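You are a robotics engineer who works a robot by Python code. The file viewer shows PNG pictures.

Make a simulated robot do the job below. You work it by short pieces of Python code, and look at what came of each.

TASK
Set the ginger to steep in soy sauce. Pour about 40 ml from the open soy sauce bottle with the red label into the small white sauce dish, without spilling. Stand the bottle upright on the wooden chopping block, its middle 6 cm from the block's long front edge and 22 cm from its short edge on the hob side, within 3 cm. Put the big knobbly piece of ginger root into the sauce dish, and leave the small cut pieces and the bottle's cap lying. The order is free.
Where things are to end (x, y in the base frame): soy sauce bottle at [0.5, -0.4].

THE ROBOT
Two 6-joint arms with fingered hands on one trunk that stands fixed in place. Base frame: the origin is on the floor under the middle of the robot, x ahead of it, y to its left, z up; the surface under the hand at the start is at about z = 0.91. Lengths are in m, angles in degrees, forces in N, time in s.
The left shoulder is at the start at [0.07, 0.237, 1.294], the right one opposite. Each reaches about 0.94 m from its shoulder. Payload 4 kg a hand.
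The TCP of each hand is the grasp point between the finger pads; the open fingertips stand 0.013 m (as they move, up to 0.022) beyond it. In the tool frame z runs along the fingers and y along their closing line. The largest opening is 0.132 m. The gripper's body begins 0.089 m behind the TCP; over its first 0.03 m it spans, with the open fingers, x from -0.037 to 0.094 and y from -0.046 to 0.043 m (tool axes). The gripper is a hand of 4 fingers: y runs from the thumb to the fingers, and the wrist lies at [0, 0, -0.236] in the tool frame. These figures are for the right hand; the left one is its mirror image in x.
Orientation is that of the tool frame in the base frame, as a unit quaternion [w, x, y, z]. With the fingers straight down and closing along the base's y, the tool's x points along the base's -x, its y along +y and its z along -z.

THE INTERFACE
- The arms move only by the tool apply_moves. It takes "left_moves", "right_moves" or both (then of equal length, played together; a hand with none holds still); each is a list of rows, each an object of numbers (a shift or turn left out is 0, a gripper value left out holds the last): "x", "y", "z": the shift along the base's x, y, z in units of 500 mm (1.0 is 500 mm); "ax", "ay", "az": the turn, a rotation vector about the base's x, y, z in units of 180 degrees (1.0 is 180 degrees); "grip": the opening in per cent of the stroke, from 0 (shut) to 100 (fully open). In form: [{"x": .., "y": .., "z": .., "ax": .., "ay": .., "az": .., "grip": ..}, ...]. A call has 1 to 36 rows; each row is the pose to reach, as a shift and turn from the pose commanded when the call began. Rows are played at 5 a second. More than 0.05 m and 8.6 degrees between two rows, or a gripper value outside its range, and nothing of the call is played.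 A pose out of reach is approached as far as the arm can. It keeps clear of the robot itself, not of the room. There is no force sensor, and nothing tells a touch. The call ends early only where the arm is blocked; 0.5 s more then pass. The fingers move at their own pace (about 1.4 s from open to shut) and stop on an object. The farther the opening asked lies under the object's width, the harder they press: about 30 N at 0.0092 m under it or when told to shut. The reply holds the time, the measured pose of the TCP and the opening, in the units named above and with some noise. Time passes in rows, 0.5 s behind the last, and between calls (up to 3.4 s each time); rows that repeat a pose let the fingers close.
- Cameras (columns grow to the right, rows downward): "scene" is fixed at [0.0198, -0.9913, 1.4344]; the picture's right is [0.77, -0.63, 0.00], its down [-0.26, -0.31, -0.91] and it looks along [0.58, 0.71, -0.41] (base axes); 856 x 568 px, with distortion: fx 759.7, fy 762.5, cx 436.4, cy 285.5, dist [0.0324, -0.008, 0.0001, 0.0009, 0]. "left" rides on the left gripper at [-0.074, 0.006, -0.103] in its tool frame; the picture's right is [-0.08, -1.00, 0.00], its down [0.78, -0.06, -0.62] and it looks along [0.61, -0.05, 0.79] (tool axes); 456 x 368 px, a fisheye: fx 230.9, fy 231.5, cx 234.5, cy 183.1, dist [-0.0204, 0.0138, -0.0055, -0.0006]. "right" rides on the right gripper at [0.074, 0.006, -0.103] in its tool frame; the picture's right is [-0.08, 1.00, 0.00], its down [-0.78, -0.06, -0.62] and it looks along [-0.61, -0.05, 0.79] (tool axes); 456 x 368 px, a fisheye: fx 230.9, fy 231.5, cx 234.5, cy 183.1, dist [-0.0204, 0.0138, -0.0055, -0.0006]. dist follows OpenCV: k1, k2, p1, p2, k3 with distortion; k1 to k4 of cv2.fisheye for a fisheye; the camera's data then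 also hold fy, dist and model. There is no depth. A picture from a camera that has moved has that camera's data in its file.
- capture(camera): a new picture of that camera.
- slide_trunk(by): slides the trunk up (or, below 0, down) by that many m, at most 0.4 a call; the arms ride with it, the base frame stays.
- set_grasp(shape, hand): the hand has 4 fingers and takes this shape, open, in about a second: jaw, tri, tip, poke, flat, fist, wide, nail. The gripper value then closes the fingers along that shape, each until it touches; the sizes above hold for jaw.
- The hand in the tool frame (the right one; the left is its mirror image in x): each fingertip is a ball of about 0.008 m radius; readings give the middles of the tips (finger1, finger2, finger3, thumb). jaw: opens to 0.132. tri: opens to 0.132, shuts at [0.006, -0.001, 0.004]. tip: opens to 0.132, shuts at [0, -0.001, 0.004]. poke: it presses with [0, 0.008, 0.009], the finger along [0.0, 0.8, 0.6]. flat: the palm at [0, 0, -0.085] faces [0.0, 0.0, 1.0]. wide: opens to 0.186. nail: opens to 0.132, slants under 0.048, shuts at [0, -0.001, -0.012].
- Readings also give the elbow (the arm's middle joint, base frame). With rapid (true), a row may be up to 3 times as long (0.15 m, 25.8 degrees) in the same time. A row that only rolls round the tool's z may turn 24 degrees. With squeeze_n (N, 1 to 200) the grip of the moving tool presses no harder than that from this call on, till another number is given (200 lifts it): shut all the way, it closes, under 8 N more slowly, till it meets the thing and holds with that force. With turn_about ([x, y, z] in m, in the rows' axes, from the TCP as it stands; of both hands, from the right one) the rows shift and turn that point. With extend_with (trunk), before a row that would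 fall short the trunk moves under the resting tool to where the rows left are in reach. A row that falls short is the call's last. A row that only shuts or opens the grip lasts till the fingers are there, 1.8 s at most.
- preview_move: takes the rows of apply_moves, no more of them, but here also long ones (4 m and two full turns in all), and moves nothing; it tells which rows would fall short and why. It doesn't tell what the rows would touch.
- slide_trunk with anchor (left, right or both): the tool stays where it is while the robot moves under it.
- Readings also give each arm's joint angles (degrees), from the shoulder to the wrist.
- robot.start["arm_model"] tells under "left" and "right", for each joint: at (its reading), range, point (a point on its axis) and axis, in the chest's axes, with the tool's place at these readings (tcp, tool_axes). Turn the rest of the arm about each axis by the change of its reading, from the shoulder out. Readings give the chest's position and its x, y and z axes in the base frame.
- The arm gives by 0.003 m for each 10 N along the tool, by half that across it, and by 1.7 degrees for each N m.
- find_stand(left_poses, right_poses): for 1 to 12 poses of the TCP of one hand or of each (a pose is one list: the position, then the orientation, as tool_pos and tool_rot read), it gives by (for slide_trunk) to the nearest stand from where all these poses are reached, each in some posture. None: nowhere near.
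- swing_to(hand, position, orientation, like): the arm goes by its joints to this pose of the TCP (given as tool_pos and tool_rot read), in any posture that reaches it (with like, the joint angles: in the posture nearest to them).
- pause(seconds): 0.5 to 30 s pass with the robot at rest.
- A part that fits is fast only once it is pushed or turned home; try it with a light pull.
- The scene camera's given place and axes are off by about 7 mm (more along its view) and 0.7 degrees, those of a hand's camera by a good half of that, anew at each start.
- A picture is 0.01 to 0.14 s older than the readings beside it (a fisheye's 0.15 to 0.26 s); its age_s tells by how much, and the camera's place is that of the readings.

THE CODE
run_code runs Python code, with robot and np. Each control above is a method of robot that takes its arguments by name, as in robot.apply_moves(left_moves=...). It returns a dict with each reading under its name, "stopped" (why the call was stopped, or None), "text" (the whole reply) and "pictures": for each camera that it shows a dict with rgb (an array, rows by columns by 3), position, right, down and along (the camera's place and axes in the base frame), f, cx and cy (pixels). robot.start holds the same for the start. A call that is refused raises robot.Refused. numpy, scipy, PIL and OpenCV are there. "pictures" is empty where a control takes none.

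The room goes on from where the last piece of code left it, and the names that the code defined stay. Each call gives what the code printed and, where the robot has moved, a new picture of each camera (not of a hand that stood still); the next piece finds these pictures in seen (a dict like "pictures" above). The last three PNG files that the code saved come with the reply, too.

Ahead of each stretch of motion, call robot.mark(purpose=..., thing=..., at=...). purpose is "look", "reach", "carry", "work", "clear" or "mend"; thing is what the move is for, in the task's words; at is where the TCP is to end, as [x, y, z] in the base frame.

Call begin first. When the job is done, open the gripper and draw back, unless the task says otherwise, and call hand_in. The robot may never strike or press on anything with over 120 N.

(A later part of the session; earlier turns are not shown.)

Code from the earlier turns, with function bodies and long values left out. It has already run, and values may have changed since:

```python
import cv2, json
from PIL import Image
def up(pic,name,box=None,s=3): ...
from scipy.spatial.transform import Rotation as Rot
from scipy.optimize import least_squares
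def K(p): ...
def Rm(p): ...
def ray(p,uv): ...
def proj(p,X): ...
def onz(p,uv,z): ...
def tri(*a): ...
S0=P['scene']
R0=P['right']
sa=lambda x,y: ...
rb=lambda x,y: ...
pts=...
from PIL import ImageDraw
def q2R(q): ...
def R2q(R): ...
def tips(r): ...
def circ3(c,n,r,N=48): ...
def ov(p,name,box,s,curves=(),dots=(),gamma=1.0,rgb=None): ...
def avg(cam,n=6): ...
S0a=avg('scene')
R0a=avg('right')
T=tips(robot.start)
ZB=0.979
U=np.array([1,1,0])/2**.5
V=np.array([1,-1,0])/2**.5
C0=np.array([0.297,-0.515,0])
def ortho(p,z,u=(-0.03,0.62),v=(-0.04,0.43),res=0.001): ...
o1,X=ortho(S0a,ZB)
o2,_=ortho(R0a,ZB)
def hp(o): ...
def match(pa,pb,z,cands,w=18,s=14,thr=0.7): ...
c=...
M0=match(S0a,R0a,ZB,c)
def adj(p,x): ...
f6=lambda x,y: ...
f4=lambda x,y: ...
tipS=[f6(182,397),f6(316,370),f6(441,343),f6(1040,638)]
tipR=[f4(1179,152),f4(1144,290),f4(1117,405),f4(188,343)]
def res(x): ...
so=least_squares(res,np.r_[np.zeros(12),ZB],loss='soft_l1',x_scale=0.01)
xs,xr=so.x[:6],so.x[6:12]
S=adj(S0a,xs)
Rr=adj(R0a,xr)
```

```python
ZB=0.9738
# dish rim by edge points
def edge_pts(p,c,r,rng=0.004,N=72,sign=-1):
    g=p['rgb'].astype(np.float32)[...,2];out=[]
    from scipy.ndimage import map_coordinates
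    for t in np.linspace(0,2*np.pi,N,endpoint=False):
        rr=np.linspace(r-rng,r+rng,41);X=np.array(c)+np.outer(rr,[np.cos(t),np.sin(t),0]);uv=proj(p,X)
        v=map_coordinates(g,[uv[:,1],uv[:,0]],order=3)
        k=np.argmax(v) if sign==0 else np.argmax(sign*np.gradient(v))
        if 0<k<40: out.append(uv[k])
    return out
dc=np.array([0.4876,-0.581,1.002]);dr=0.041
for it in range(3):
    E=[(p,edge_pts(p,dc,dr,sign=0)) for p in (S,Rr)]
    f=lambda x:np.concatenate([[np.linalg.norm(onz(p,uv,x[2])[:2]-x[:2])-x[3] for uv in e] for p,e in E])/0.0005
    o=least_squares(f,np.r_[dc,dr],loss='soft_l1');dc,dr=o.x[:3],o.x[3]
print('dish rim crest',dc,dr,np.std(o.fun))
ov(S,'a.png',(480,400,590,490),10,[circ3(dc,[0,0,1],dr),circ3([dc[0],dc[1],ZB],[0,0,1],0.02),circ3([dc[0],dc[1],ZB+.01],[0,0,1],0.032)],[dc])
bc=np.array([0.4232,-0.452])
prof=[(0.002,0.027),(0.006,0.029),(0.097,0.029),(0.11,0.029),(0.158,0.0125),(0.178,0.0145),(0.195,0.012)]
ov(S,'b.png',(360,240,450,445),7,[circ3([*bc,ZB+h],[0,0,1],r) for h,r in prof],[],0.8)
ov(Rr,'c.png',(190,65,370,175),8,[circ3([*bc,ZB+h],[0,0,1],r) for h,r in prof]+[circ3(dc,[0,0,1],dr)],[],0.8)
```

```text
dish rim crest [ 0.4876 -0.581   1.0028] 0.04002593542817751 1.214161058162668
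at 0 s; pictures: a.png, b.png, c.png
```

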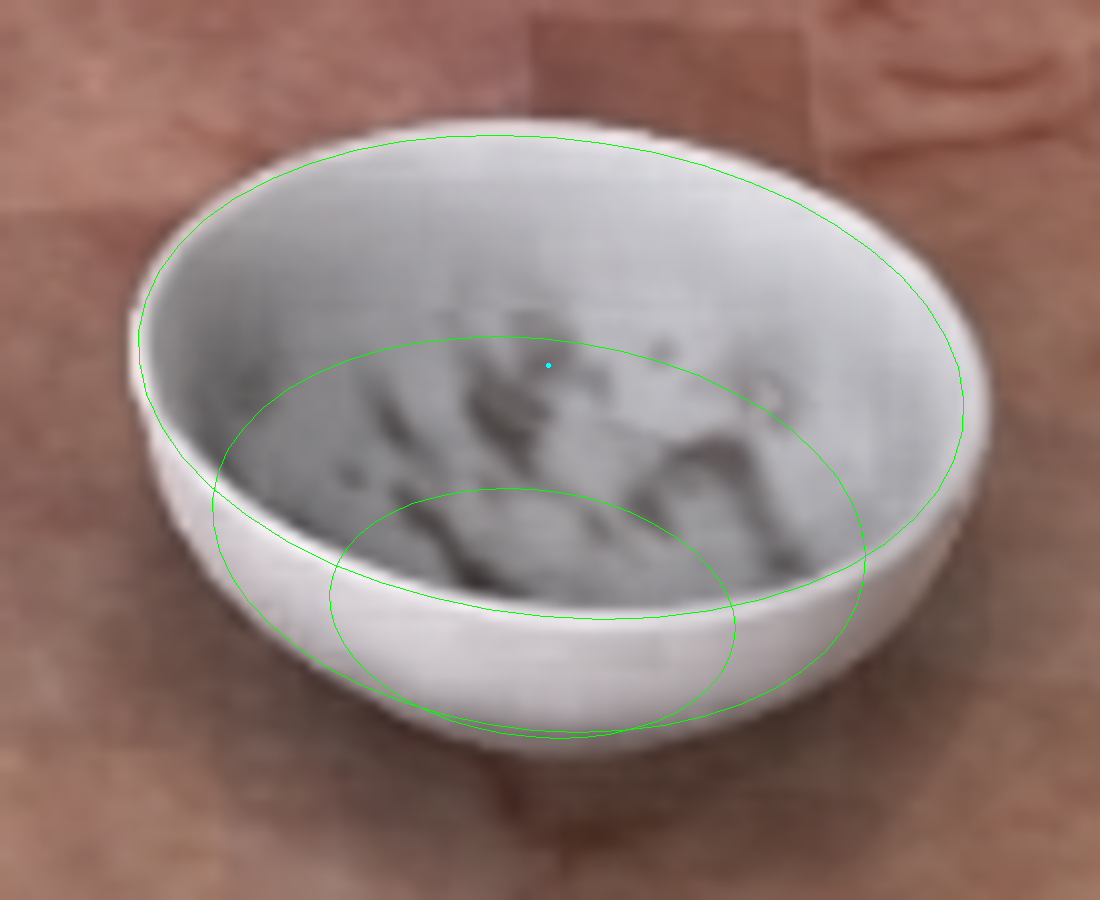

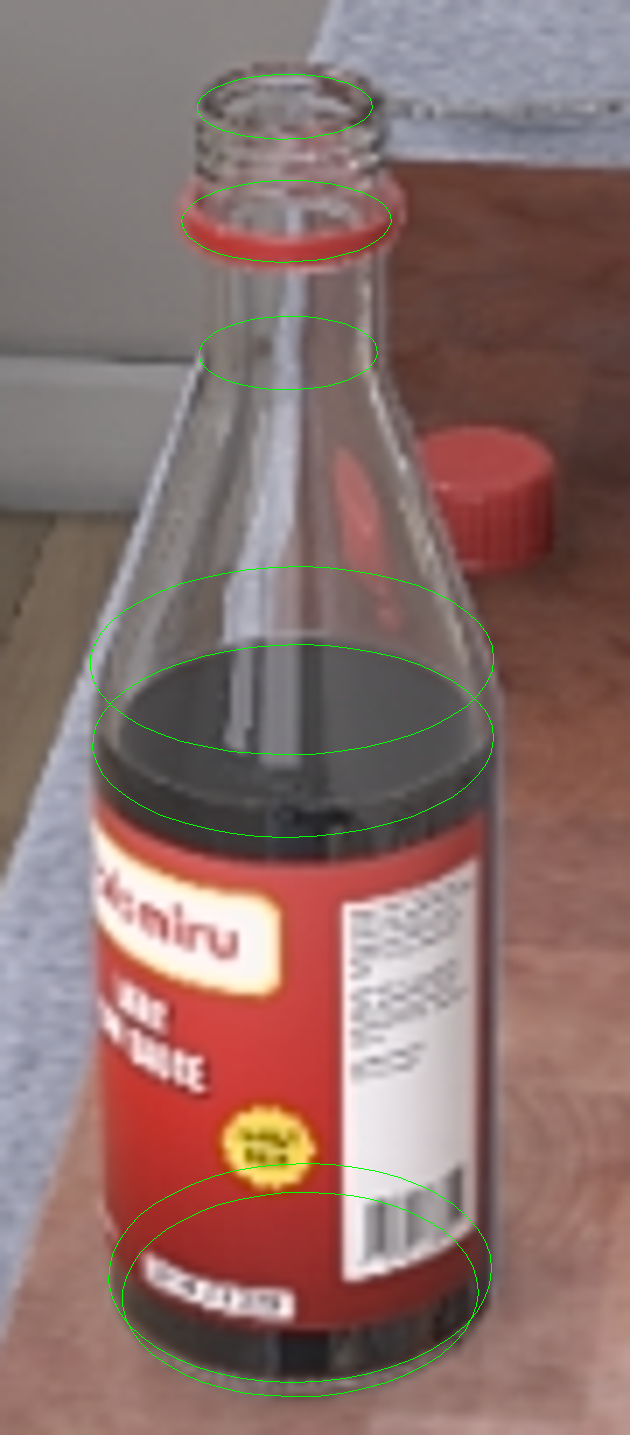

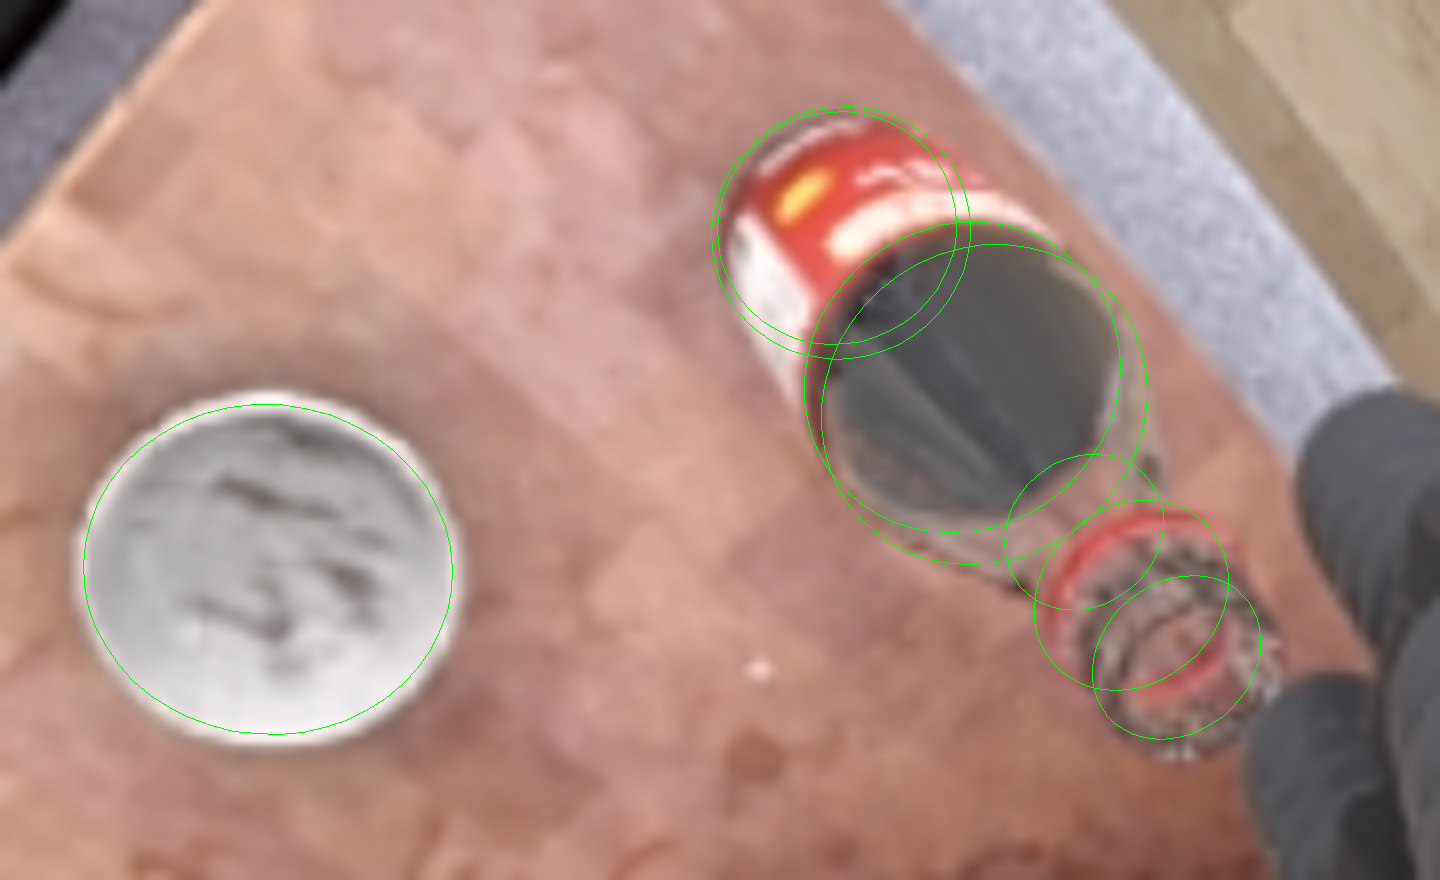

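```python
bc=np.array([0.4238,-0.4524])
ov(S,'a.png',(365,310,440,385),16,[circ3([*bc,ZB+h],[0,0,1],r) for h,r in [(0.100,0.0268),(0.0915,0.0296)]],[],0.6)
ov(S,'b.png',(375,240,430,320),15,[circ3([*bc,ZB+h],[0,0,1],r) for h,r in [(0.196,0.0125),(0.196,0.010),(0.157,0.0123)]],[],0.8)
def vol_curve(rin=0.0268,rn=0.0100,hs=0.106,hn=0.157,H=0.196,hb=0.004):
    h=np.linspace(hb,H,400);r=np.interp(h,[0,hs,hn,H],[rin,rin,rn,rn]);dh=h[1]-h[0]
    def Vv(th,head=0):
        t=np.radians(th);y=(-rn+((H-h)*np.cos(t)+head)/np.sin(t));y=np.clip(y/r,-1,1)
        return (r*r*(np.arccos(-y)+y*np.sqrt(1-y*y))).sum()*dh*1e6
    return Vv,np.pi*rin**2*(0.100-hb)*1e6
Vv,V0=vol_curve();print(V0)
for th in range(70,92,1): print(th,round(V0-Vv(th),1),round(V0-Vv(th,0.002),1),round(V0-Vv(th,0.004),1))
# dish marks
da=lambda x,y:(480+x/10-.5,400+y/10-.5); dbb=lambda x,y:(190+x/8-.5,65+y/8-.5)
for a,b in [((505,415),(350,578)),((730,455),(280,630)),((480,580),(235,492)),((795,565),(200,604)),((640,497),(268,586)),((390,420),(375,535)),((770,395),(285,665)),((545,345),(368,615))]:
    X,e=tri((S,da(*a)),(Rr,dbb(*b)));print(np.linalg.norm(X[:2]-dc[:2]).round(4),(X[2]-ZB).round(4),e)
```

```text
216.616080721376
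70 -71.7 -75.8 -78.9
71 -69.1 -73.9 -77.8
72 -66.1 -71.5 -76.1
73 -62.4 -68.5 -73.8
74 -58.1 -64.9 -70.9
75 -53.0 -60.6 -67.4
76 -47.0 -55.5 -63.2
77 -39.8 -49.3 -58.0
78 -31.2 -41.9 -51.7
79 -20.8 -32.9 -44.1
80 -8.4 -21.9 -34.6
81 5.4 -9.0 -22.9
82 19.9 5.0 -9.6
83 35.0 19.8 4.6
84 50.6 35.1 19.5
85 66.3 50.8 35.0
86 82.1 66.6 50.7
87 97.9 82.5 66.7
88 113.5 98.4 82.6
89 128.7 114.0 98.5
90 143.4 129.3 114.1
91 157.5 144.1 129.4
0.0209 0.0082 [np.float64(0.0003), np.float64(0.0003)]
0.026 0.0068 [np.float64(0.0009), np.float64(0.0009)]
0.0157 0.0141 [np.float64(0.0003), np.float64(0.0003)]
0.0248 0.0081 [np.float64(0.0006), np.float64(0.0006)]
0.0126 0.0089 [np.float64(0.0001), np.float64(0.0001)]
0.0232 0.0086 [np.float64(0.0006), np.float64(0.0006)]
0.0329 0.0107 [np.float64(0.0005), np.float64(0.0005)]
0.0293 0.0108 [np.float64(0.0006), np.float64(0.0006)]
at 0 s; pictures: a.png, b.png
```

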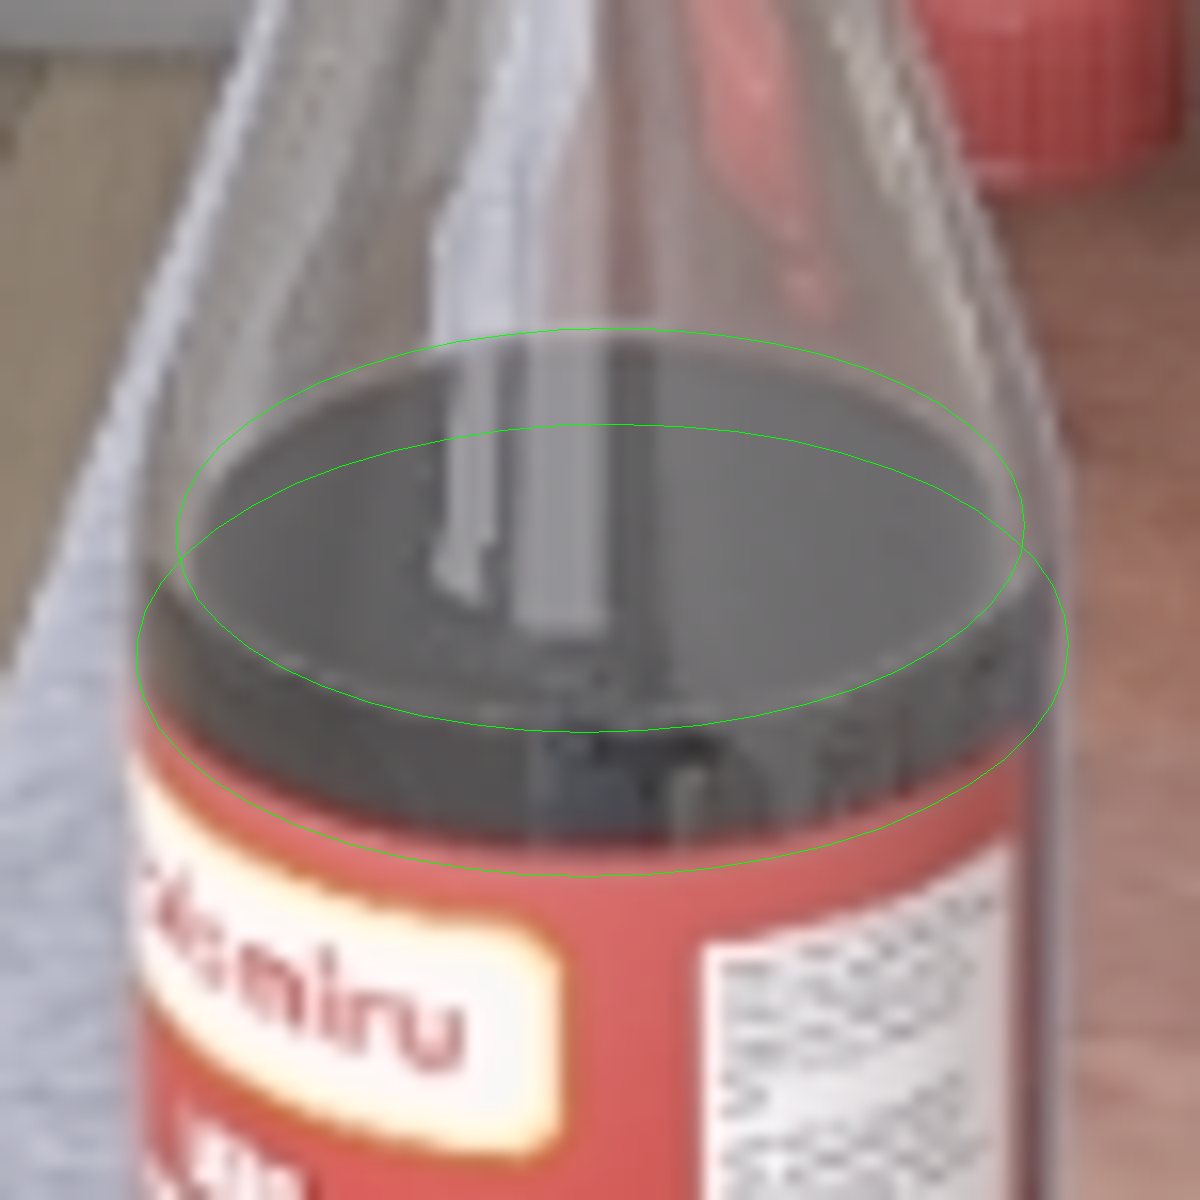

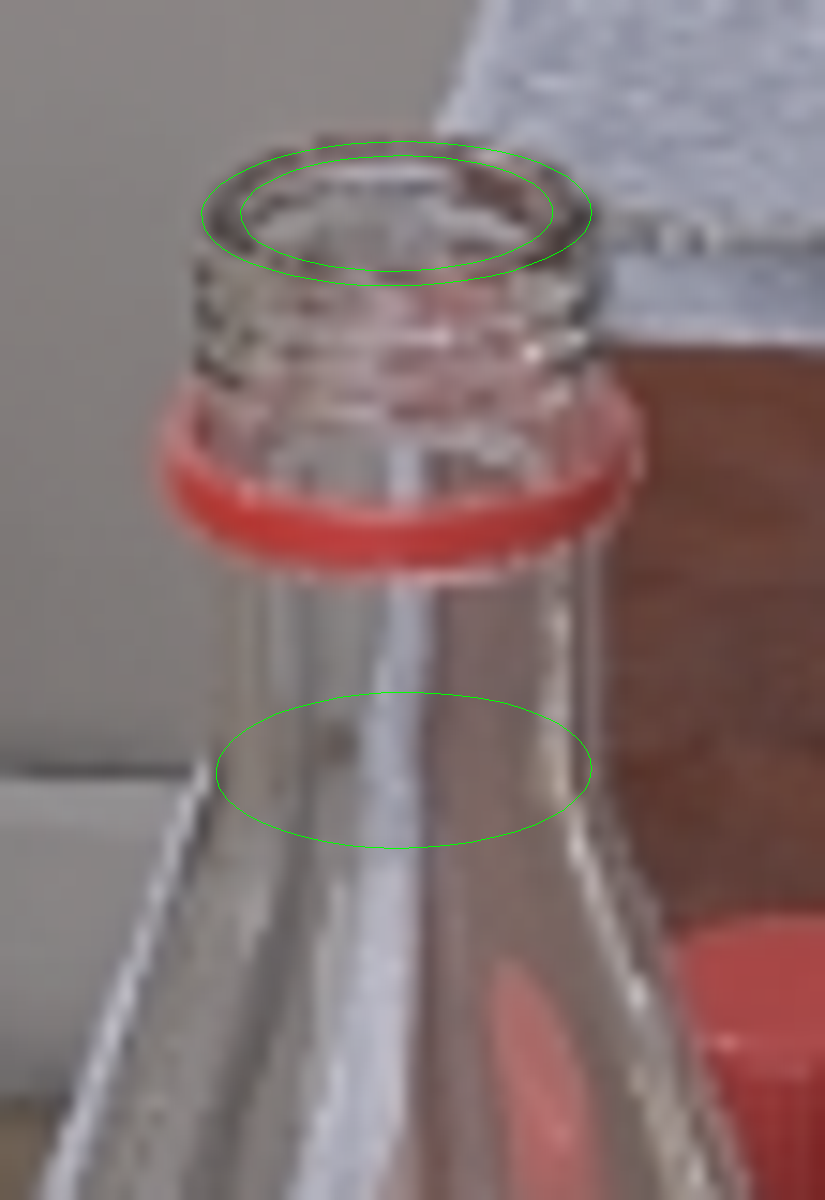

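```python
AM=robot.start['arm_model']['right'];JI=[0,1,3,4,5,6]
CH=np.array(robot.start['chest position'])
def fk(q,dz=0):
    R=np.eye(3);t=np.zeros(3);pts_=[]
    for i in range(7):
        p=np.array(AM['point'][i]);pts_.append(R@p+t)
        if i==2: continue
        a=np.array(AM['axis'][i]);Ri=Rot.from_rotvec(a/np.linalg.norm(a)*np.radians(q[i]-AM['at'][i])).as_matrix()
        t=t+R@(p-Ri@p);R=R@Ri
    o=CH+[0,0,dz]
    return R@np.array(AM['tcp'])+t+o,R@np.array(AM['tool_axes']).T,np.array(pts_)+o
lo=np.array([r[0] for r in AM['range']])[JI];hi=np.array([r[1] for r in AM['range']])[JI]
def ik(p,R,q0,dz=0):
    def full(x): q=np.zeros(7);q[JI]=x;return q
    def f(x):
        a,B,_=fk(full(x),dz);return np.r_[(a-p)*1000,np.degrees(Rot.from_matrix(B@R.T).as_rotvec())*3]
    o=least_squares(f,np.clip(np.array(q0)[JI],lo+.01,hi-.01),bounds=(lo,hi),max_nfev=60);return full(o.x),np.linalg.norm(o.fun)
def hd(a): return np.array([np.cos(np.radians(a)),np.sin(np.radians(a)),0])
Z=np.array([0,0,1.])
def rv(ax,deg): return Rot.from_rotvec(np.array(ax)/np.linalg.norm(ax)*np.radians(deg)).as_matrix()
def Rside(head,pitch):
    d=hd(head);z=d*np.cos(np.radians(pitch))-Z*np.sin(np.radians(pitch));x=Z*np.cos(np.radians(pitch))+d*np.sin(np.radians(pitch));return np.c_[x,np.cross(z,x),z]
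q0=np.array(robot.start['right_joint angles']);p0=np.array(robot.start['right_tool_pos']);Rs=q2R(robot.start['right_tool_rot'])
def slerp(A,B,s): return Rot.from_rotvec(Rot.from_matrix(B@A.T).as_rotvec()*s).as_matrix()@A
print(Rs)
for head in (20,0,-20,-45,-70):
  for pitch in (0,15,25):
    Rg=Rside(head,pitch);pg=np.r_[bc,ZB+0.07];pp=pg-0.09*hd(head)+[0,0,0.02]
    sols=[]
    for s in ([0,40,0,100,0,0,0],[0,40,0,100,90,60,90],[0,40,0,100,-90,60,-90],[0,40,0,100,-90,60,90],[0,40,0,100,90,-60,-90],[0,100,0,100,-90,60,90]):
        q,e=ik(pg,Rg,s)
        if e<1 and not any(np.abs(q-u).max()<2 for u in sols): sols.append(q)
    print(head,pitch,[q.round(0).tolist() for q in sols],fk(sols[0])[2][3].round(2) if sols else None)
```

```text
[[-1.     0.    -0.002]
 [-0.     1.     0.002]
 [ 0.002  0.002 -1.   ]]
20 0 [] None
20 15 [] None
20 25 [] None
0 0 [] None
0 15 [] None
0 25 [] None
-20 0 [] None
-20 15 [] None
-20 25 [] None
-45 0 [[-31.0, 21.0, 0.0, 137.0, 117.0, 62.0, -16.0], [-31.0, 22.0, 0.0, 137.0, -63.0, -62.0, 164.0]] [-0.07 -0.37  0.99]
-45 15 [] None
-45 25 [] None
-70 0 [[-14.0, -2.0, 0.0, 127.0, 96.0, 70.0, -25.0], [-14.0, -2.0, 0.0, 127.0, -84.0, -70.0, 155.0]] [ 0.02 -0.22  0.94]
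-70 15 [[-9.0, -0.0, 0.0, 134.0, 114.0, 83.0, -39.0]] [ 0.05 -0.24  0.93]
-70 25 [[-4.0, 6.0, 0.0, 137.0, 126.0, 97.0, -44.0]] [ 0.08 -0.27  0.94]
at 0 s; pictures: none, as the robot has not moved
```

```python
def track(poses,q,dz=0):
    out=[];E=[]
    for i,(p,R) in enumerate(poses):
        q,e=ik(p,R,q,dz[i] if np.ndim(dz) else dz);out.append(q);E.append(e)
    return np.array(out),np.array(E)
for dz in (0,0.08,0.15):
 for head in (-10,-30,-45,-60,-80,-100):
  for pitch in (0,15):
    Rg=Rside(head,pitch);pg=np.r_[bc,ZB+0.07];pp=pg-0.075*hd(head)+[0,0,0.02]
    q,e=ik(pg,Rg,[-10,20,0,120,100,60,-20],dz);q2,e2=ik(pp,Rg,q,dz)
    print(dz,head,pitch,q.round(0),round(e),q2.round(0),round(e2),fk(q2,dz)[2][3].round(2))
```

```text
0 -10 0 [-65.  90.   0. 133. 114.  85.  43.] 21 [-66.  67.   0. 140. 100.  77.  31.] 42 [-0.04 -0.57  1.21]
0 -10 15 [-59.  90.   0. 140. 133.  83.  30.] 45 [-66.  73.   0. 144. 114.  81.  24.] 64 [-0.01 -0.58  1.22]
0 -30 0 [-44.  52.   0. 139. 121.  67.   8.] 0 [-54.  38.   0. 144. 103.  61.   9.] 15 [-0.14 -0.46  1.1 ]
0 -30 15 [-52.  90.   0. 144. 148.  89.  28.] 10 [-54.  45.   0. 144. 112.  64.   8.] 51 [-0.12 -0.49  1.12]
0 -45 0 [-31.  21.   0. 137. 117.  62. -16.] 0 [-39.  -4.   0. 144. 100.  43. -20.] 7 [-0.13 -0.21  1.  ]
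0 -45 15 [-26.  31.   0. 144. 140.  79. -25.] 2 [-32. -13.   0. 144. 109.  48. -37.] 38 [-0.09 -0.16  0.98]
0 -60 0 [-20.   4.   0. 132. 104.  65. -24.] 0 [-28. -23.   0. 138.  86.  44. -24.] 6 [-0.06 -0.1   0.99]
0 -60 15 [-15.   8.   0. 139. 125.  80. -39.] 0 [-21. -23.   0. 144. 109.  57. -49.] 14 [-0.02 -0.1   0.97]
0 -80 0 [ -7.  -5.   0. 121.  90.  78. -24.] 0 [ -9. -23.   0. 121.  72.  69. -21.] 14 [ 0.05 -0.1   0.96]
0 -80 15 [ -3.  -3.   0. 128. 105.  89. -37.] 0 [ -2. -23.   0. 128.  90.  79. -40.] 20 [ 0.09 -0.1   0.96]
0 -100 0 [  6.  -4.   0. 107.  83.  98. -23.] 0 [  8. -18.   0. 105.  69.  95. -23.] 0 [ 0.15 -0.13  0.96]
0 -100 15 [  9.  -2.   0. 114.  95. 105. -31.] 0 [ 12. -19.   0. 111.  80. 100. -31.] 0 [ 0.17 -0.12  0.97]
0.08 -10 0 [-53.  60.   0. 123.  98.  51.  41.] 0 [-66.  60.   0. 128.  91.  63.  43.] 13 [-0.08 -0.55  1.27]
0.08 -10 15 [-65.  90.   0. 130. 125.  71.  42.] 12 [-66.  66.   0. 138. 114.  67.  26.] 35 [-0.05 -0.57  1.29]
0.08 -30 0 [-40.  32.   0. 126. 107.  49.  11.] 0 [-52.  25.   0. 135.  97.  48.  12.] 0 [-0.16 -0.39  1.15]
0.08 -30 15 [-42.  46.   0. 135. 136.  60.  -1.] 0 [-54.  39.   0. 144. 125.  60.  -1.] 3 [-0.13 -0.46  1.18]
0.08 -45 0 [-32.  14.   0. 125. 104.  53.  -3.] 0 [-41.  -2.   0. 133.  91.  44.  -3.] 0 [-0.14 -0.22  1.08]
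0.08 -45 15 [-30.  21.   0. 134. 131.  65. -20.] 0 [-39.   0.   0. 143. 121.  53. -30.] 0 [-0.13 -0.24  1.08]
0.08 -60 0 [-23.   3.   0. 120.  96.  62.  -8.] 0 [-30. -18.   0. 127.  79.  50.  -7.] 0 [-0.07 -0.13  1.06]
0.08 -60 15 [-21.   6.   0. 129. 119.  71. -26.] 0 [-28. -21.   0. 136. 104.  54. -33.] 0 [-0.06 -0.11  1.06]
0.08 -80 0 [-10.  -4.   0. 110.  88.  79. -10.] 0 [-13. -21.   0. 113.  72.  72.  -9.] 0 [ 0.03 -0.11  1.04]
0.08 -80 15 [ -8.  -3.   0. 118. 105.  85. -23.] 0 [-10. -23.   0. 121.  88.  75. -24.] 3 [ 0.04 -0.1   1.04]
0.08 -100 0 [  3.  -3.   0.  96.  85. 100. -10.] 0 [  6. -15.   0.  95.  73.  99. -11.] 0 [ 0.14 -0.15  1.03]
0.08 -100 15 [  5.  -2.   0. 105.  99. 104. -17.] 0 [  7. -16.   0. 104.  85. 101. -18.] 0 [ 0.15 -0.14  1.04]
0.15 -10 0 [-44.  40.   0. 110.  76.  36.  51.] 0 [-59.  45.   0. 118.  76.  48.  52.] 0 [-0.13 -0.49  1.28]
0.15 -10 15 [-50.  56.   0. 121. 115.  38.  27.] 0 [-66.  62.   0. 128. 106.  53.  36.] 7 [-0.07 -0.55  1.35]
0.15 -30 0 [-37.  23.   0. 113.  91.  41.  23.] 0 [-48.  17.   0. 122.  83.  42.  25.] 0 [-0.16 -0.34  1.19]
0.15 -30 15 [-39.  31.   0. 124. 126.  46.  -2.] 0 [-50.  25.   0. 133. 117.  46.  -1.] 0 [-0.16 -0.39  1.21]
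0.15 -45 0 [-30.  11.   0. 112.  92.  49.  11.] 0 [-39.  -2.   0. 120.  80.  45.  12.] 0 [-0.13 -0.23  1.15]
0.15 -45 15 [-31.  15.   0. 122. 122.  55. -12.] 0 [-40.   0.   0. 131. 112.  47. -16.] 0 [-0.13 -0.24  1.15]
0.15 -60 0 [-22.   2.   0. 108.  90.  61.   5.] 0 [-29. -13.   0. 115.  75.  55.   6.] 0 [-0.07 -0.16  1.12]
0.15 -60 15 [-22.   4.   0. 118. 114.  65. -14.] 0 [-29. -15.   0. 125.  99.  55. -18.] 0 [-0.07 -0.15  1.12]
0.15 -80 0 [-10.  -3.   0.  98.  87.  80.   2.] 0 [-12. -17.   0. 101.  73.  77.   1.] 0 [ 0.03 -0.14  1.1 ]
0.15 -80 15 [-10.  -2.   0. 108. 104.  82. -11.] 0 [-12. -19.   0. 112.  89.  76. -13.] 0 [ 0.03 -0.12  1.11]
0.15 -100 0 [  4.  -2.   0.  84.  88. 100.   2.] 0 [  6. -12.   0.  84.  78. 101.   1.] 0 [ 0.14 -0.16  1.1 ]
0.15 -100 15 [  3.  -2.   0.  95. 102. 102.  -5.] 0 [  5. -13.   0.  94.  90. 101.  -7.] 0 [ 0.13 -0.15  1.1 ]
at 0 s; pictures: none, as the robot has not moved
```

```python
HG=0.072; HB=0.196
def bottle_pose(th,ph,lip):
    # tilt th toward heading ph, outer lip point at lip -> (grasp point, tilt rotation)
    Rt=rv(np.cross(Z,hd(ph)),th);a=Rt@Z;n=Rt@hd(ph)
    return lip-0.0115*n-(HB-HG)*a,Rt
for dz in (0.10,0.14):
 for head,pitch in ((-30,10),(-35,10)):
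  Rg=Rside(head,pitch);pg=np.r_[bc,ZB+HG];pp=pg-0.07*hd(head)+[0,0,0.04]
  n=15
  poses=[(p0+(pp-p0)*s,Rside(180+(360+head-180)*s,90+(pitch-90)*s)) for s in np.linspace(0,1,n)]+[(pg,Rg)]
  Q,E=track(poses,q0,dz);print('dz',dz,head,pitch,'reach',Q.min(0).round(),Q.max(0).round(),E.max().round(1),Q[-1].round())
  for ph in (-50,-65,-80):
    poses=[]
    for th in np.linspace(0,88,12):
        g,Rt=bottle_pose(85,ph,np.r_[dc[:2]-0.012*hd(ph)[:2],1.04]);poses.append((pg+(g-pg)*th/85+[0,0,.02],rv(np.cross(Z,hd(ph)),th)@Rg))
    Q2,E2=track(poses,Q[-1],dz);print('   ',ph,Q2.min(0).round(),Q2.max(0).round(),E2.max().round(1),Q2[-1].round(),fk(Q2[-1],dz)[2][[3,5]].round(2).tolist())
  q,e=ik(np.array([0.497,-0.402,ZB+HG]),Rg,Q[-1],dz);print('   place',q.round(),round(e))
Sg=S
g14=lambda x,y:(460+x/14-.5,275+y/14-.5)
for nm,uv,h in (('knobA',(335,420),0.009),('knobB',(385,270),0.012),('body',(520,370),0.011),('cut',(600,430),0.01),('s1',(630,470),0.011),('s2',(730,500),0.011)): print(nm,onz(S,g14(*uv),ZB+h))
print('cap',onz(S,(428.5,305.5),ZB+0.016))
```

```text
dz 0.1 -30 10 reach [ -66.   66.    0.  104. -164.   94.   11.] [ 16. 147.   0. 144. -85. 115. 104.] 77.5 [ -66.  147.    0.  138. -164.   94.   81.]
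    -50 [ -66.   90.    0.  103. -164.   67.  -37.] [-17. 147.   0. 140. -74.  98.  84.] 59.2 [-18.  90.   0. 103. -74.  69. -37.] [[0.1, -0.6, 1.38], [0.42, -0.55, 1.28]]
    -65 [ -66.   89.    0.  103. -164.   53.  -32.] [-20. 147.   0. 140. -69.  98.  91.] 65.1 [-22.  90.   0. 103. -69.  53. -32.] [[0.1, -0.6, 1.38], [0.42, -0.55, 1.25]]
    -80 [ -66.   84.    0.  119. -164.   26.   32.] [ -31.  147.    0.  140. -140.   98.   99.] 70.1 [ -33.   90.    0.  119. -140.   26.   46.] [[0.1, -0.6, 1.38], [0.36, -0.46, 1.21]]
   place [ -59.  147.    0.  134. -164.   79.   74.] 84
dz 0.1 -35 10 reach [ -66.   64.    0.  104. -164.   95.    9.] [ 16. 147.   0. 144. -85. 115. 104.] 71.6 [ -66.  146.    0.  138. -164.   95.   82.]
    -50 [ -66.   90.    0.  105. -164.   70.  -31.] [-17. 147.   0. 140. -79.  99.  84.] 51.6 [-17.  90.   0. 105. -79.  71. -31.] [[0.1, -0.6, 1.38], [0.42, -0.54, 1.28]]
    -65 [ -66.   90.    0.  106. -164.   56.  -23.] [-19. 147.   0. 140. -76.  99.  91.] 54.0 [-20.  90.   0. 106. -76.  56. -23.] [[0.1, -0.6, 1.38], [0.42, -0.53, 1.27]]
    -80 [ -66.   86.    0.  116. -164.   34.   18.] [ -26.  147.    0.  139. -109.   99.  100.] 62.5 [ -26.   90.    0.  116. -109.   34.   18.] [[0.1, -0.6, 1.38], [0.39, -0.48, 1.24]]
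   place [ -60.  147.    0.  134. -164.   80.   77.] 81
dz 0.14 -30 10 reach [ -66.   65.    0.  104. -164.   86.   16.] [ 10. 147.   0. 144. -87. 115. 104.] 86.9 [ -66.  145.    0.  136. -164.   86.   78.]
    -50 [ -66.   86.    0.  102. -164.   58.  -40.] [-25. 146.   0. 137. -75.  90.  82.] 77.1 [-25.  90.   0. 102. -75.  60. -40.] [[0.1, -0.6, 1.42], [0.41, -0.55, 1.28]]
    -65 [ -66.   83.    0.  102. -164.   41.  -38.] [-29. 146.   0. 137. -65.  90.  92.] 77.1 [-30.  90.   0. 102. -65.  42. -38.] [[0.1, -0.6, 1.42], [0.39, -0.55, 1.25]]
    -80 [ -66.   78.    0.  111. -164.    3.   29.] [ -33.  147.    0.  137. -164.   90.  103.] 77.1 [ -42.   88.    0.  111. -164.    3.   64.] [[0.09, -0.6, 1.4], [0.33, -0.51, 1.18]]
   place [ -63.  147.    0.  130. -164.   74.   75.] 99
dz 0.14 -35 10 reach [ -66.   62.    0.  104. -164.   87.   16.] [ 10. 147.   0. 144. -87. 115. 104.] 81.9 [ -66.  144.    0.  135. -164.   87.   79.]
    -50 [ -66.   89.    0.  105. -164.   61.  -33.] [-24. 145.   0. 137. -80.  91.  82.] 71.5 [-24.  90.   0. 105. -80.  63. -33.] [[0.1, -0.6, 1.42], [0.41, -0.54, 1.28]]
    -65 [ -66.   83.    0.  105. -164.   46.  -26.] [-27. 145.   0. 137. -75.  91.  92.] 71.5 [-28.  90.   0. 105. -75.  46. -26.] [[0.1, -0.6, 1.42], [0.4, -0.54, 1.26]]
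    -80 [ -66.   78.    0.  113. -164.   16.   27.] [ -33.  147.    0.  137. -122.   91.  104.] 71.5 [ -38.   90.    0.  113. -122.   16.   27.] [[0.1, -0.6, 1.41], [0.35, -0.49, 1.21]]
   place [ -63.  147.    0.  130. -164.   76.   78.] 96
knobA [ 0.6811 -0.2993  0.9828]
knobB [ 0.705  -0.2808  0.9858]
body [ 0.7007 -0.3054  0.9848]
cut [ 0.6987 -0.319   0.9838]
s1 [ 0.6931 -0.3289  0.9848]
s2 [ 0.6961 -0.3399  0.9848]
cap [ 0.6097 -0.2652  0.9898]
at 0 s; pictures: none, as the robot has not moved
```

```python
for dz in (0.12,):
 for head,pitch in ((-35,10),(-45,10),(-55,10),(-65,10)):
  Rg=Rside(head,pitch);pg=np.r_[bc,ZB+HG]
  qg,e=ik(pg,Rg,[-30,20,0,120,110,55,-5],dz);qp,e2=ik(np.array([0.497,-0.402,ZB+HG]),Rg,qg,dz)
  print('head',head,qg.round(),round(e),'place',qp.round(),round(e2))
  for ph in (head-55,head-45,head-30,head,head+30,head+45):
    poses=[]
    for th in np.linspace(0,88,12):
        g,Rt=bottle_pose(85,ph,np.r_[dc[:2]-0.012*hd(ph)[:2],1.04]);poses.append((pg+(g-pg)*th/85+[0,0,.02],rv(np.cross(Z,hd(ph)),th)@Rg))
    Q2,E2=track(poses,qg,dz);print('   ',ph,Q2.min(0).round(),Q2.max(0).round(),E2.max().round(1),Q2[-1].round(),fk(Q2[-1],dz)[2][[3,5]].round(2).tolist())
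```

```text
head -35 [-37.  26.   0. 126. 121.  50.  -4.] 0 place [-23.   8.   0. 120. 121.  43. -22.] 0
    -90 [-49.  29.   0. 121. 124.  29.  -5.] [-37.  91.   0. 134. 164.  61. 112.] 32.8 [-46.  90.   0. 121. 152.  29. 112.] [[0.09, -0.6, 1.39], [0.31, -0.45, 1.17]]
    -80 [-52.  29.   0. 110. 124.   0.  -5.] [-37.  96.   0. 136. 164.  66. 103.] 60.8 [-44.  95.   0. 110. 164.   0. 103.] [[0.11, -0.6, 1.41], [0.35, -0.51, 1.18]]
    -65 [-55.  29.   0. 105.  85. -51.  -5.] [-23.  99.   0. 138. 164.  71. 171.] 90.6 [-24.  90.   0. 105. 104. -51. 155.] [[0.1, -0.6, 1.4], [0.41, -0.54, 1.26]]
    -35 [-64.  29.   0. 129. 124.  53.  -8.] [-38.  95.   0. 139. 164.  75.  46.] 184.8 [-64.  95.   0. 133. 164.  64.  46.] [[0.11, -0.6, 1.4], [0.22, -0.39, 1.15]]
    -5 [-43.  29.   0. 118. 124.  53. -87.] [-10.  67.   0. 138. 164. 115.  -4.] 79.4 [-10.  37.   0. 118. 164. 115. -87.] [[0.06, -0.46, 1.13], [0.39, -0.38, 1.18]]
    10 [-43.  29.   0. 116. 124.  53. -94.] [-11.  69.   0. 136. 164. 115.  -5.] 45.1 [-11.  43.   0. 116. 164. 115. -94.] [[0.05, -0.48, 1.15], [0.38, -0.4, 1.18]]
head -45 [-31.  15.   0. 125. 117.  55. -10.] 0 place [-18.  -0.   0. 117. 112.  49. -22.] 0
    -100 [-57.  17.   0. 122. 120.  34. -13.] [-28. 112.   0. 133. 164.  68. 110.] 11.6 [-43.  92.   0. 122. 164.  34. 110.] [[0.1, -0.6, 1.4], [0.32, -0.44, 1.19]]
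    -90 [-55.  17.   0. 120. 120.  27. -13.] [-28. 104.   0. 135. 164.  73. 111.] 40.4 [-46.  98.   0. 120. 164.  27. 111.] [[0.13, -0.59, 1.43], [0.33, -0.45, 1.19]]
    -75 [-31.  15.   0. 128. 120.  57. -15.] [ -4.  41.   0. 137. 164. 103.  -2.] 144.5 [ -4.  15.   0. 131. 164. 103. -10.] [[0.08, -0.33, 1.07], [0.37, -0.28, 1.24]]
    -45 [-31.  17.   0. 125. 120.  57. -51.] [ -4.  42.   0. 138. 164. 115. -13.] 141.2 [ -4.  22.   0. 125. 164. 115. -51.] [[0.08, -0.37, 1.08], [0.39, -0.31, 1.21]]
    -15 [-31.  17.   0. 119. 120.  57. -80.] [ -9.  44.   0. 137. 164. 115. -13.] 85.2 [ -9.  35.   0. 119. 164. 115. -80.] [[0.05, -0.44, 1.12], [0.38, -0.36, 1.18]]
    0 [-31.  17.   0. 118. 120.  57. -88.] [-12.  47.   0. 136. 164. 115. -13.] 40.2 [-12.  41.   0. 118. 164. 115. -88.] [[0.05, -0.47, 1.14], [0.38, -0.39, 1.18]]
head -55 [-25.   7.   0. 122. 112.  61. -14.] 0 place [-13.  -6.   0. 113. 103.  56. -19.] 0
    -110 [-56.   7.   0. 122. 114.  48. -17.] [-18. 118.   0. 130. 164.  75. 141.] 33.9 [-54. 117.   0. 122. 163.  48. 141.] [[0.22, -0.56, 1.48], [0.35, -0.42, 1.2]]
    -100 [-53.   7.   0. 120. 114.  33. -17.] [-17. 109.   0. 133. 164.  81. 124.] 48.8 [-48. 105.   0. 120. 164.  33. 124.] [[0.16, -0.58, 1.45], [0.34, -0.44, 1.2]]
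    -85 [-25.   7.   0. 125. 114.  62. -20.] [ -3.  31.   0. 135. 164.  99.   0.] 128.5 [ -3.  15.   0. 128. 164.  99.   0.] [[0.09, -0.33, 1.07], [0.38, -0.28, 1.23]]
    -55 [-25.   7.   0. 124. 114.  62. -42.] [ -1.  31.   0. 136. 164. 115. -17.] 136.1 [ -1.  19.   0. 124. 164. 115. -42.] [[0.09, -0.36, 1.07], [0.4, -0.3, 1.22]]
    -25 [-25.   7.   0. 120. 114.  62. -72.] [ -8.  34.   0. 135. 164. 115. -17.] 94.8 [ -8.  32.   0. 120. 164. 115. -72.] [[0.06, -0.43, 1.11], [0.39, -0.35, 1.18]]
    -10 [-25.   7.   0. 119. 114.  62. -82.] [-11.  39.   0. 133. 164. 115. -17.] 53.2 [-11.  39.   0. 119. 164. 115. -82.] [[0.05, -0.46, 1.13], [0.38, -0.38, 1.18]]
head -65 [-19.   1.   0. 118. 106.  68. -14.] 0 place [ -7.  -9.   0. 107.  97.  65. -16.] 0
    -120 [-19.   1.   0. 118. 107.  55. -18.] [-10.  33.   0. 126. 164.  81.  55.] 37.7 [-13.  33.   0. 118. 164.  55.  55.] [[0.03, -0.43, 1.11], [0.37, -0.36, 1.15]]
    -110 [-52.   1.   0. 119. 107.  39. -18.] [ -8. 115.   0. 129. 164.  87. 141.] 61.8 [-52. 115.   0. 119. 164.  39. 141.] [[0.21, -0.56, 1.48], [0.36, -0.44, 1.2]]
    -95 [-19.   1.   0. 121. 107.  69. -21.] [  0.  26.   0. 131. 164.  99.   9.] 113.2 [  0.  15.   0. 124. 164.  97.   9.] [[0.1, -0.33, 1.07], [0.4, -0.29, 1.23]]
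    -65 [-19.   1.   0. 121. 107.  69. -33.] [  2.  25.   0. 132. 164. 115. -18.] 131.1 [  2.  17.   0. 121. 164. 115. -33.] [[0.12, -0.34, 1.07], [0.42, -0.3, 1.23]]
    -35 [-19.   1.   0. 119. 107.  69. -65.] [ -6.  29.   0. 130. 164. 115. -18.] 106.1 [ -6.  29.   0. 119. 164. 115. -65.] [[0.07, -0.41, 1.1], [0.39, -0.34, 1.19]]
    -20 [-19.   1.   0. 119. 107.  69. -76.] [ -8.  36.   0. 129. 164. 115. -18.] 72.9 [-10.  36.   0. 119. 164. 115. -76.] [[0.05, -0.45, 1.12], [0.38, -0.37, 1.18]]
at 0 s; pictures: none, as the robot has not moved
```

```python
def ikfree(p,R,q,dz):
    q=np.array(q,float)
    for it in range(60):
        a,B,pt=fk(q,dz);e=np.r_[p-a,0.2*Rot.from_matrix(R@B.T).as_rotvec()]
        if np.linalg.norm(e)<2e-5: break
        J=[];Rc=np.eye(3)
        for i in range(7):
            if i==2: continue
            a0=np.array(AM['axis'][i]);a0=a0/np.linalg.norm(a0);w=Rc@a0
            J.append(np.r_[np.cross(w,a-pt[i]),0.2*w]);Rc=Rc@rv(a0,q[i]-AM['at'][i])
        J=np.array(J).T;d=J.T@np.linalg.solve(J@J.T+1e-5*np.eye(6),e);d*=min(1,0.3/np.abs(d).max());q[JI]+=np.degrees(d)
    return (q+180)%360-180,np.linalg.norm(e)*1000
def flip(q): u=q.copy();u[4]+=180;u[5]*=-1;u[6]+=180;return (u+180)%360-180
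def marg(q): return min((q[JI]-lo).min(),(hi-q[JI]).min())
# rough hand spheres (tool frame, 0.06 opening): centre, radius
HS=[([x,0.0375,0.005],0.008) for x in(-.023,.023)]+[([x,0.048,-0.025],0.012) for x in(-.023,.023)]+[([x,0.05,-0.055],0.013) for x in(-.023,.023)]+[([0,-0.039,0.004],0.009),([0,-0.048,-0.022],0.012),([0,-0.052,-0.055],0.014),([0,0,-0.11],0.047),([0,0,-0.236],0.05),([0.075,0,-0.105],0.025)]
def low(p,R): return min((p+R@np.array(c))[2]-r for c,r in HS)-ZB
out=[]
for dz in (0.06,0.15):
 for pitch in (0,15,30):
  for ph in range(-165,31,15):
   for psi in (-90,-75,-60,-45,45,60,75,90):
    g,Rt=bottle_pose(85,ph,np.r_[dc[:2]-0.012*hd(ph)[:2],1.035]);R=Rt@Rside(ph+psi,pitch)
    if not -140<ph+psi<10: continue
    q,e=ikfree(g,R,[-20,20,0,120,120,55,0],dz)
    if e>1: continue
    if q[5]<0:q=flip(q)
    for nm,u in (('A',q),('B',flip(q))):
        if marg(u)>8 and abs(u[5])>15 and u[1]<70: out.append((dz,pitch,ph,psi,nm,u.round().tolist(),round(marg(u)),round(low(g,R),3)))
for o in out: print(o)
```

```text
, 33, np.float64(-0.004))
(0.15, 0, 30, -75, 'A', [-40.0, 55.0, 0.0, 111.0, 143.0, 73.0, -61.0], 21, np.float64(0.009))
(0.15, 0, 30, -75, 'B', [-40.0, 55.0, 0.0, 111.0, -37.0, -73.0, 119.0], 26, np.float64(0.009))
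(0.15, 15, -165, 45, 'B', [17.0, 24.0, 0.0, 88.0, -14.0, -80.0, -116.0], 35, np.float64(0.022))
(0.15, 15, -165, 60, 'A', [13.0, 19.0, 0.0, 88.0, 146.0, 71.0, 67.0], 18, np.float64(0.018))
(0.15, 15, -165, 60, 'B', [13.0, 19.0, 0.0, 88.0, -34.0, -71.0, -113.0], 42, np.float64(0.018))
(0.15, 15, -165, 75, 'A', [11.0, 15.0, 0.0, 83.0, 125.0, 61.0, 76.0], 38, np.float64(0.01))
(0.15, 15, -165, 75, 'B', [11.0, 15.0, 0.0, 83.0, -55.0, -61.0, -104.0], 38, np.float64(0.01))
(0.15, 15, -165, 90, 'A', [10.0, 12.0, 0.0, 74.0, 100.0, 57.0, 91.0], 35, np.float64(-0.002))
(0.15, 15, -165, 90, 'B', [10.0, 12.0, 0.0, 74.0, -80.0, -57.0, -89.0], 35, np.float64(-0.002))
(0.15, 15, -150, 45, 'B', [8.0, 28.0, 0.0, 99.0, -4.0, -75.0, -124.0], 40, np.float64(0.022))
(0.15, 15, -150, 60, 'A', [3.0, 23.0, 0.0, 99.0, 156.0, 63.0, 59.0], 8, np.float64(0.018))
(0.15, 15, -150, 60, 'B', [3.0, 23.0, 0.0, 99.0, -24.0, -63.0, -121.0], 45, np.float64(0.018))
(0.15, 15, -150, 75, 'A', [0.0, 18.0, 0.0, 94.0, 133.0, 51.0, 69.0], 31, np.float64(0.01))
(0.15, 15, -150, 75, 'B', [0.0, 18.0, 0.0, 94.0, -47.0, -51.0, -111.0], 41, np.float64(0.01))
(0.15, 15, -150, 90, 'A', [-0.0, 15.0, 0.0, 86.0, 102.0, 44.0, 90.0], 38, np.float64(-0.002))
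(0.15, 15, -150, 90, 'B', [-0.0, 15.0, 0.0, 86.0, -78.0, -44.0, -90.0], 38, np.float64(-0.002))
(0.15, 15, -135, 45, 'B', [-1.0, 35.0, 0.0, 107.0, 7.0, -68.0, -131.0], 37, np.float64(0.022))
(0.15, 15, -135, 60, 'B', [-6.0, 30.0, 0.0, 107.0, -12.0, -54.0, -127.0], 37, np.float64(0.018))
(0.15, 15, -135, 75, 'A', [-10.0, 25.0, 0.0, 103.0, 142.0, 40.0, 66.0], 22, np.float64(0.01))
(0.15, 15, -135, 75, 'B', [-10.0, 25.0, 0.0, 103.0, -38.0, -40.0, -114.0], 41, np.float64(0.01))
(0.15, 15, -135, 90, 'A', [-10.0, 21.0, 0.0, 94.0, 103.0, 32.0, 95.0], 44, np.float64(-0.002))
(0.15, 15, -135, 90, 'B', [-10.0, 21.0, 0.0, 94.0, -77.0, -32.0, -85.0], 44, np.float64(-0.002))
(0.15, 15, -120, 45, 'B', [-10.0, 46.0, 0.0, 112.0, 20.0, -57.0, -136.0], 32, np.float64(0.022))
(0.15, 15, -120, 60, 'B', [-17.0, 41.0, 0.0, 112.0, -1.0, -42.0, -128.0], 32, np.float64(0.018))
(0.15, 15, -120, 75, 'A', [-20.0, 35.0, 0.0, 108.0, 148.0, 28.0, 69.0], 16, np.float64(0.01))
(0.15, 15, -120, 75, 'B', [-20.0, 35.0, 0.0, 108.0, -32.0, -28.0, -111.0], 36, np.float64(0.01))
(0.15, 15, -120, 90, 'A', [-19.0, 29.0, 0.0, 99.0, 91.0, 22.0, 114.0], 45, np.float64(-0.002))
(0.15, 15, -120, 90, 'B', [-19.0, 29.0, 0.0, 99.0, -89.0, -22.0, -66.0], 45, np.float64(-0.002))
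(0.15, 15, -105, 45, 'A', [-23.0, 62.0, 0.0, 115.0, -148.0, 40.0, 41.0], 16, np.float64(0.022))
(0.15, 15, -105, 45, 'B', [-23.0, 62.0, 0.0, 115.0, 32.0, -40.0, -139.0], 29, np.float64(0.022))
(0.15, 15, -105, 60, 'B', [-29.0, 58.0, 0.0, 114.0, 2.0, -25.0, -121.0], 30, np.float64(0.018))
(0.15, 15, -105, 90, 'A', [-27.0, 39.0, 0.0, 99.0, 55.0, 19.0, 158.0], 14, np.float64(-0.002))
(0.15, 15, -105, 90, 'B', [-27.0, 39.0, 0.0, 99.0, -125.0, -19.0, -22.0], 39, np.float64(-0.002))
(0.15, 15, -90, 75, 'B', [-39.0, 62.0, 0.0, 105.0, -122.0, -15.0, -6.0], 27, np.float64(0.01))
(0.15, 15, -90, 90, 'B', [-32.0, 48.0, 0.0, 95.0, -156.0, -29.0, 14.0], 8, np.float64(-0.002))
(0.15, 15, 0, -90, 'A', [-5.0, 17.0, 0.0, 90.0, 110.0, 105.0, -80.0], 10, np.float64(-0.003))
(0.15, 15, 0, -90, 'B', [-5.0, 17.0, 0.0, 90.0, -70.0, -105.0, 100.0], 10, np.float64(-0.003))
(0.15, 15, 15, -90, 'A', [-14.0, 24.0, 0.0, 97.0, 115.0, 92.0, -77.0], 23, np.float64(-0.003))
(0.15, 15, 15, -90, 'B', [-14.0, 24.0, 0.0, 97.0, -65.0, -92.0, 103.0], 23, np.float64(-0.003))
(0.15, 15, 15, -75, 'A', [-17.0, 31.0, 0.0, 107.0, 136.0, 97.0, -85.0], 18, np.float64(0.01))
(0.15, 15, 15, -75, 'B', [-17.0, 31.0, 0.0, 107.0, -44.0, -97.0, 95.0], 18, np.float64(0.01))
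(0.15, 15, 15, -60, 'B', [-18.0, 43.0, 0.0, 113.0, -18.0, -102.0, 96.0], 13, np.float64(0.017))
(0.15, 15, 15, -45, 'B', [-21.0, 59.0, 0.0, 115.0, 12.0, -101.0, 103.0], 14, np.float64(0.023))
(0.15, 15, 30, -90, 'A', [-23.0, 33.0, 0.0, 99.0, 120.0, 80.0, -70.0], 35, np.float64(-0.003))
(0.15, 15, 30, -90, 'B', [-23.0, 33.0, 0.0, 99.0, -60.0, -80.0, 110.0], 35, np.float64(-0.003))
(0.15, 15, 30, -75, 'A', [-27.0, 44.0, 0.0, 109.0, 144.0, 84.0, -78.0], 20, np.float64(0.01))
(0.15, 15, 30, -75, 'B', [-27.0, 44.0, 0.0, 109.0, -36.0, -84.0, 102.0], 31, np.float64(0.01))
(0.15, 15, 30, -60, 'B', [-31.0, 60.0, 0.0, 114.0, -8.0, -87.0, 104.0], 28, np.float64(0.017))
(0.15, 30, -165, 45, 'B', [7.0, 33.0, 0.0, 95.0, -1.0, -65.0, -112.0], 49, np.float64(0.018))
(0.15, 30, -165, 60, 'B', [4.0, 27.0, 0.0, 94.0, -21.0, -57.0, -111.0], 50, np.float64(0.015))
(0.15, 30, -165, 75, 'A', [2.0, 22.0, 0.0, 90.0, 135.0, 48.0, 75.0], 29, np.float64(0.009))
(0.15, 30, -165, 75, 'B', [2.0, 22.0, 0.0, 90.0, -45.0, -48.0, -105.0], 45, np.float64(0.009))
(0.15, 30, -165, 90, 'A', [2.0, 19.0, 0.0, 82.0, 107.0, 43.0, 90.0], 42, np.float64(-0.0))
(0.15, 30, -165, 90, 'B', [2.0, 19.0, 0.0, 82.0, -73.0, -43.0, -90.0], 42, np.float64(-0.0))
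(0.15, 30, -150, 45, 'B', [-0.0, 39.0, 0.0, 101.0, 12.0, -57.0, -121.0], 43, np.float64(0.018))
(0.15, 30, -150, 60, 'B', [-4.0, 33.0, 0.0, 101.0, -10.0, -47.0, -118.0], 43, np.float64(0.015))
(0.15, 30, -150, 75, 'A', [-6.0, 28.0, 0.0, 98.0, 144.0, 37.0, 71.0], 20, np.float64(0.009))
(0.15, 30, -150, 75, 'B', [-6.0, 28.0, 0.0, 98.0, -36.0, -37.0, -109.0], 46, np.float64(0.009))
(0.15, 30, -150, 90, 'A', [-6.0, 24.0, 0.0, 90.0, 107.0, 30.0, 95.0], 47, np.float64(-0.0))
(0.15, 30, -150, 90, 'B', [-6.0, 24.0, 0.0, 90.0, -73.0, -30.0, -85.0], 47, np.float64(-0.0))
(0.15, 30, -135, 45, 'A', [-8.0, 47.0, 0.0, 105.0, -154.0, 47.0, 50.0], 10, np.float64(0.018))
(0.15, 30, -135, 45, 'B', [-8.0, 47.0, 0.0, 105.0, 26.0, -47.0, -130.0], 39, np.float64(0.018))
(0.15, 30, -135, 60, 'B', [-13.0, 42.0, 0.0, 106.0, 3.0, -36.0, -124.0], 38, np.float64(0.015))
(0.15, 30, -135, 75, 'A', [-15.0, 36.0, 0.0, 102.0, 152.0, 24.0, 70.0], 12, np.float64(0.009))
(0.15, 30, -135, 75, 'B', [-15.0, 36.0, 0.0, 102.0, -28.0, -24.0, -110.0], 42, np.float64(0.009))
(0.15, 30, -135, 90, 'A', [-14.0, 30.0, 0.0, 94.0, 95.0, 19.0, 112.0], 50, np.float64(-0.0))
(0.15, 30, -135, 90, 'B', [-14.0, 30.0, 0.0, 94.0, -85.0, -19.0, -68.0], 50, np.float64(-0.0))
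(0.15, 30, -120, 45, 'A', [-17.0, 58.0, 0.0, 107.0, -137.0, 34.0, 37.0], 27, np.float64(0.018))
(0.15, 30, -120, 45, 'B', [-17.0, 58.0, 0.0, 107.0, 43.0, -34.0, -143.0], 29, np.float64(0.018))
(0.15, 30, -120, 60, 'B', [-22.0, 53.0, 0.0, 107.0, 17.0, -21.0, -132.0], 37, np.float64(0.015))
(0.15, 30, -120, 90, 'A', [-21.0, 39.0, 0.0, 95.0, 50.0, 15.0, 164.0], 8, np.float64(-0.0))
(0.15, 30, -120, 90, 'B', [-21.0, 39.0, 0.0, 95.0, -130.0, -15.0, -16.0], 34, np.float64(-0.0))
(0.15, 30, -105, 90, 'A', [-26.0, 46.0, 0.0, 92.0, 13.0, 25.0, -155.0], 17, np.float64(-0.0))
(0.15, 30, -90, 75, 'A', [-34.0, 63.0, 0.0, 95.0, 1.0, 27.0, -127.0], 32, np.float64(0.009))
(0.15, 30, -90, 90, 'A', [-27.0, 52.0, 0.0, 86.0, -3.0, 42.0, -138.0], 34, np.float64(-0.0))
(0.15, 30, -75, 75, 'A', [-33.0, 65.0, 0.0, 87.0, -12.0, 47.0, -119.0], 33, np.float64(0.009))
(0.15, 30, 15, -90, 'A', [-4.0, 22.0, 0.0, 88.0, 116.0, 104.0, -79.0], 11, np.float64(-0.002))
(0.15, 30, 15, -90, 'B', [-4.0, 22.0, 0.0, 88.0, -64.0, -104.0, 101.0], 11, np.float64(-0.002))
(0.15, 30, 30, -90, 'A', [-12.0, 28.0, 0.0, 93.0, 121.0, 91.0, -76.0], 24, np.float64(-0.002))
(0.15, 30, 30, -90, 'B', [-12.0, 28.0, 0.0, 93.0, -59.0, -91.0, 104.0], 24, np.float64(-0.002))
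(0.15, 30, 30, -75, 'A', [-14.0, 35.0, 0.0, 102.0, 140.0, 95.0, -87.0], 20, np.float64(0.01))
(0.15, 30, 30, -75, 'B', [-14.0, 35.0, 0.0, 102.0, -40.0, -95.0, 93.0], 20, np.float64(0.01))
(0.15, 30, 30, -60, 'B', [-15.0, 44.0, 0.0, 106.0, -18.0, -100.0, 87.0], 15, np.float64(0.017))
(0.15, 30, 30, -45, 'B', [-14.0, 54.0, 0.0, 107.0, 5.0, -102.0, 84.0], 13, np.float64(0.023))
at 0 s; pictures: none, as the robot has not moved
```

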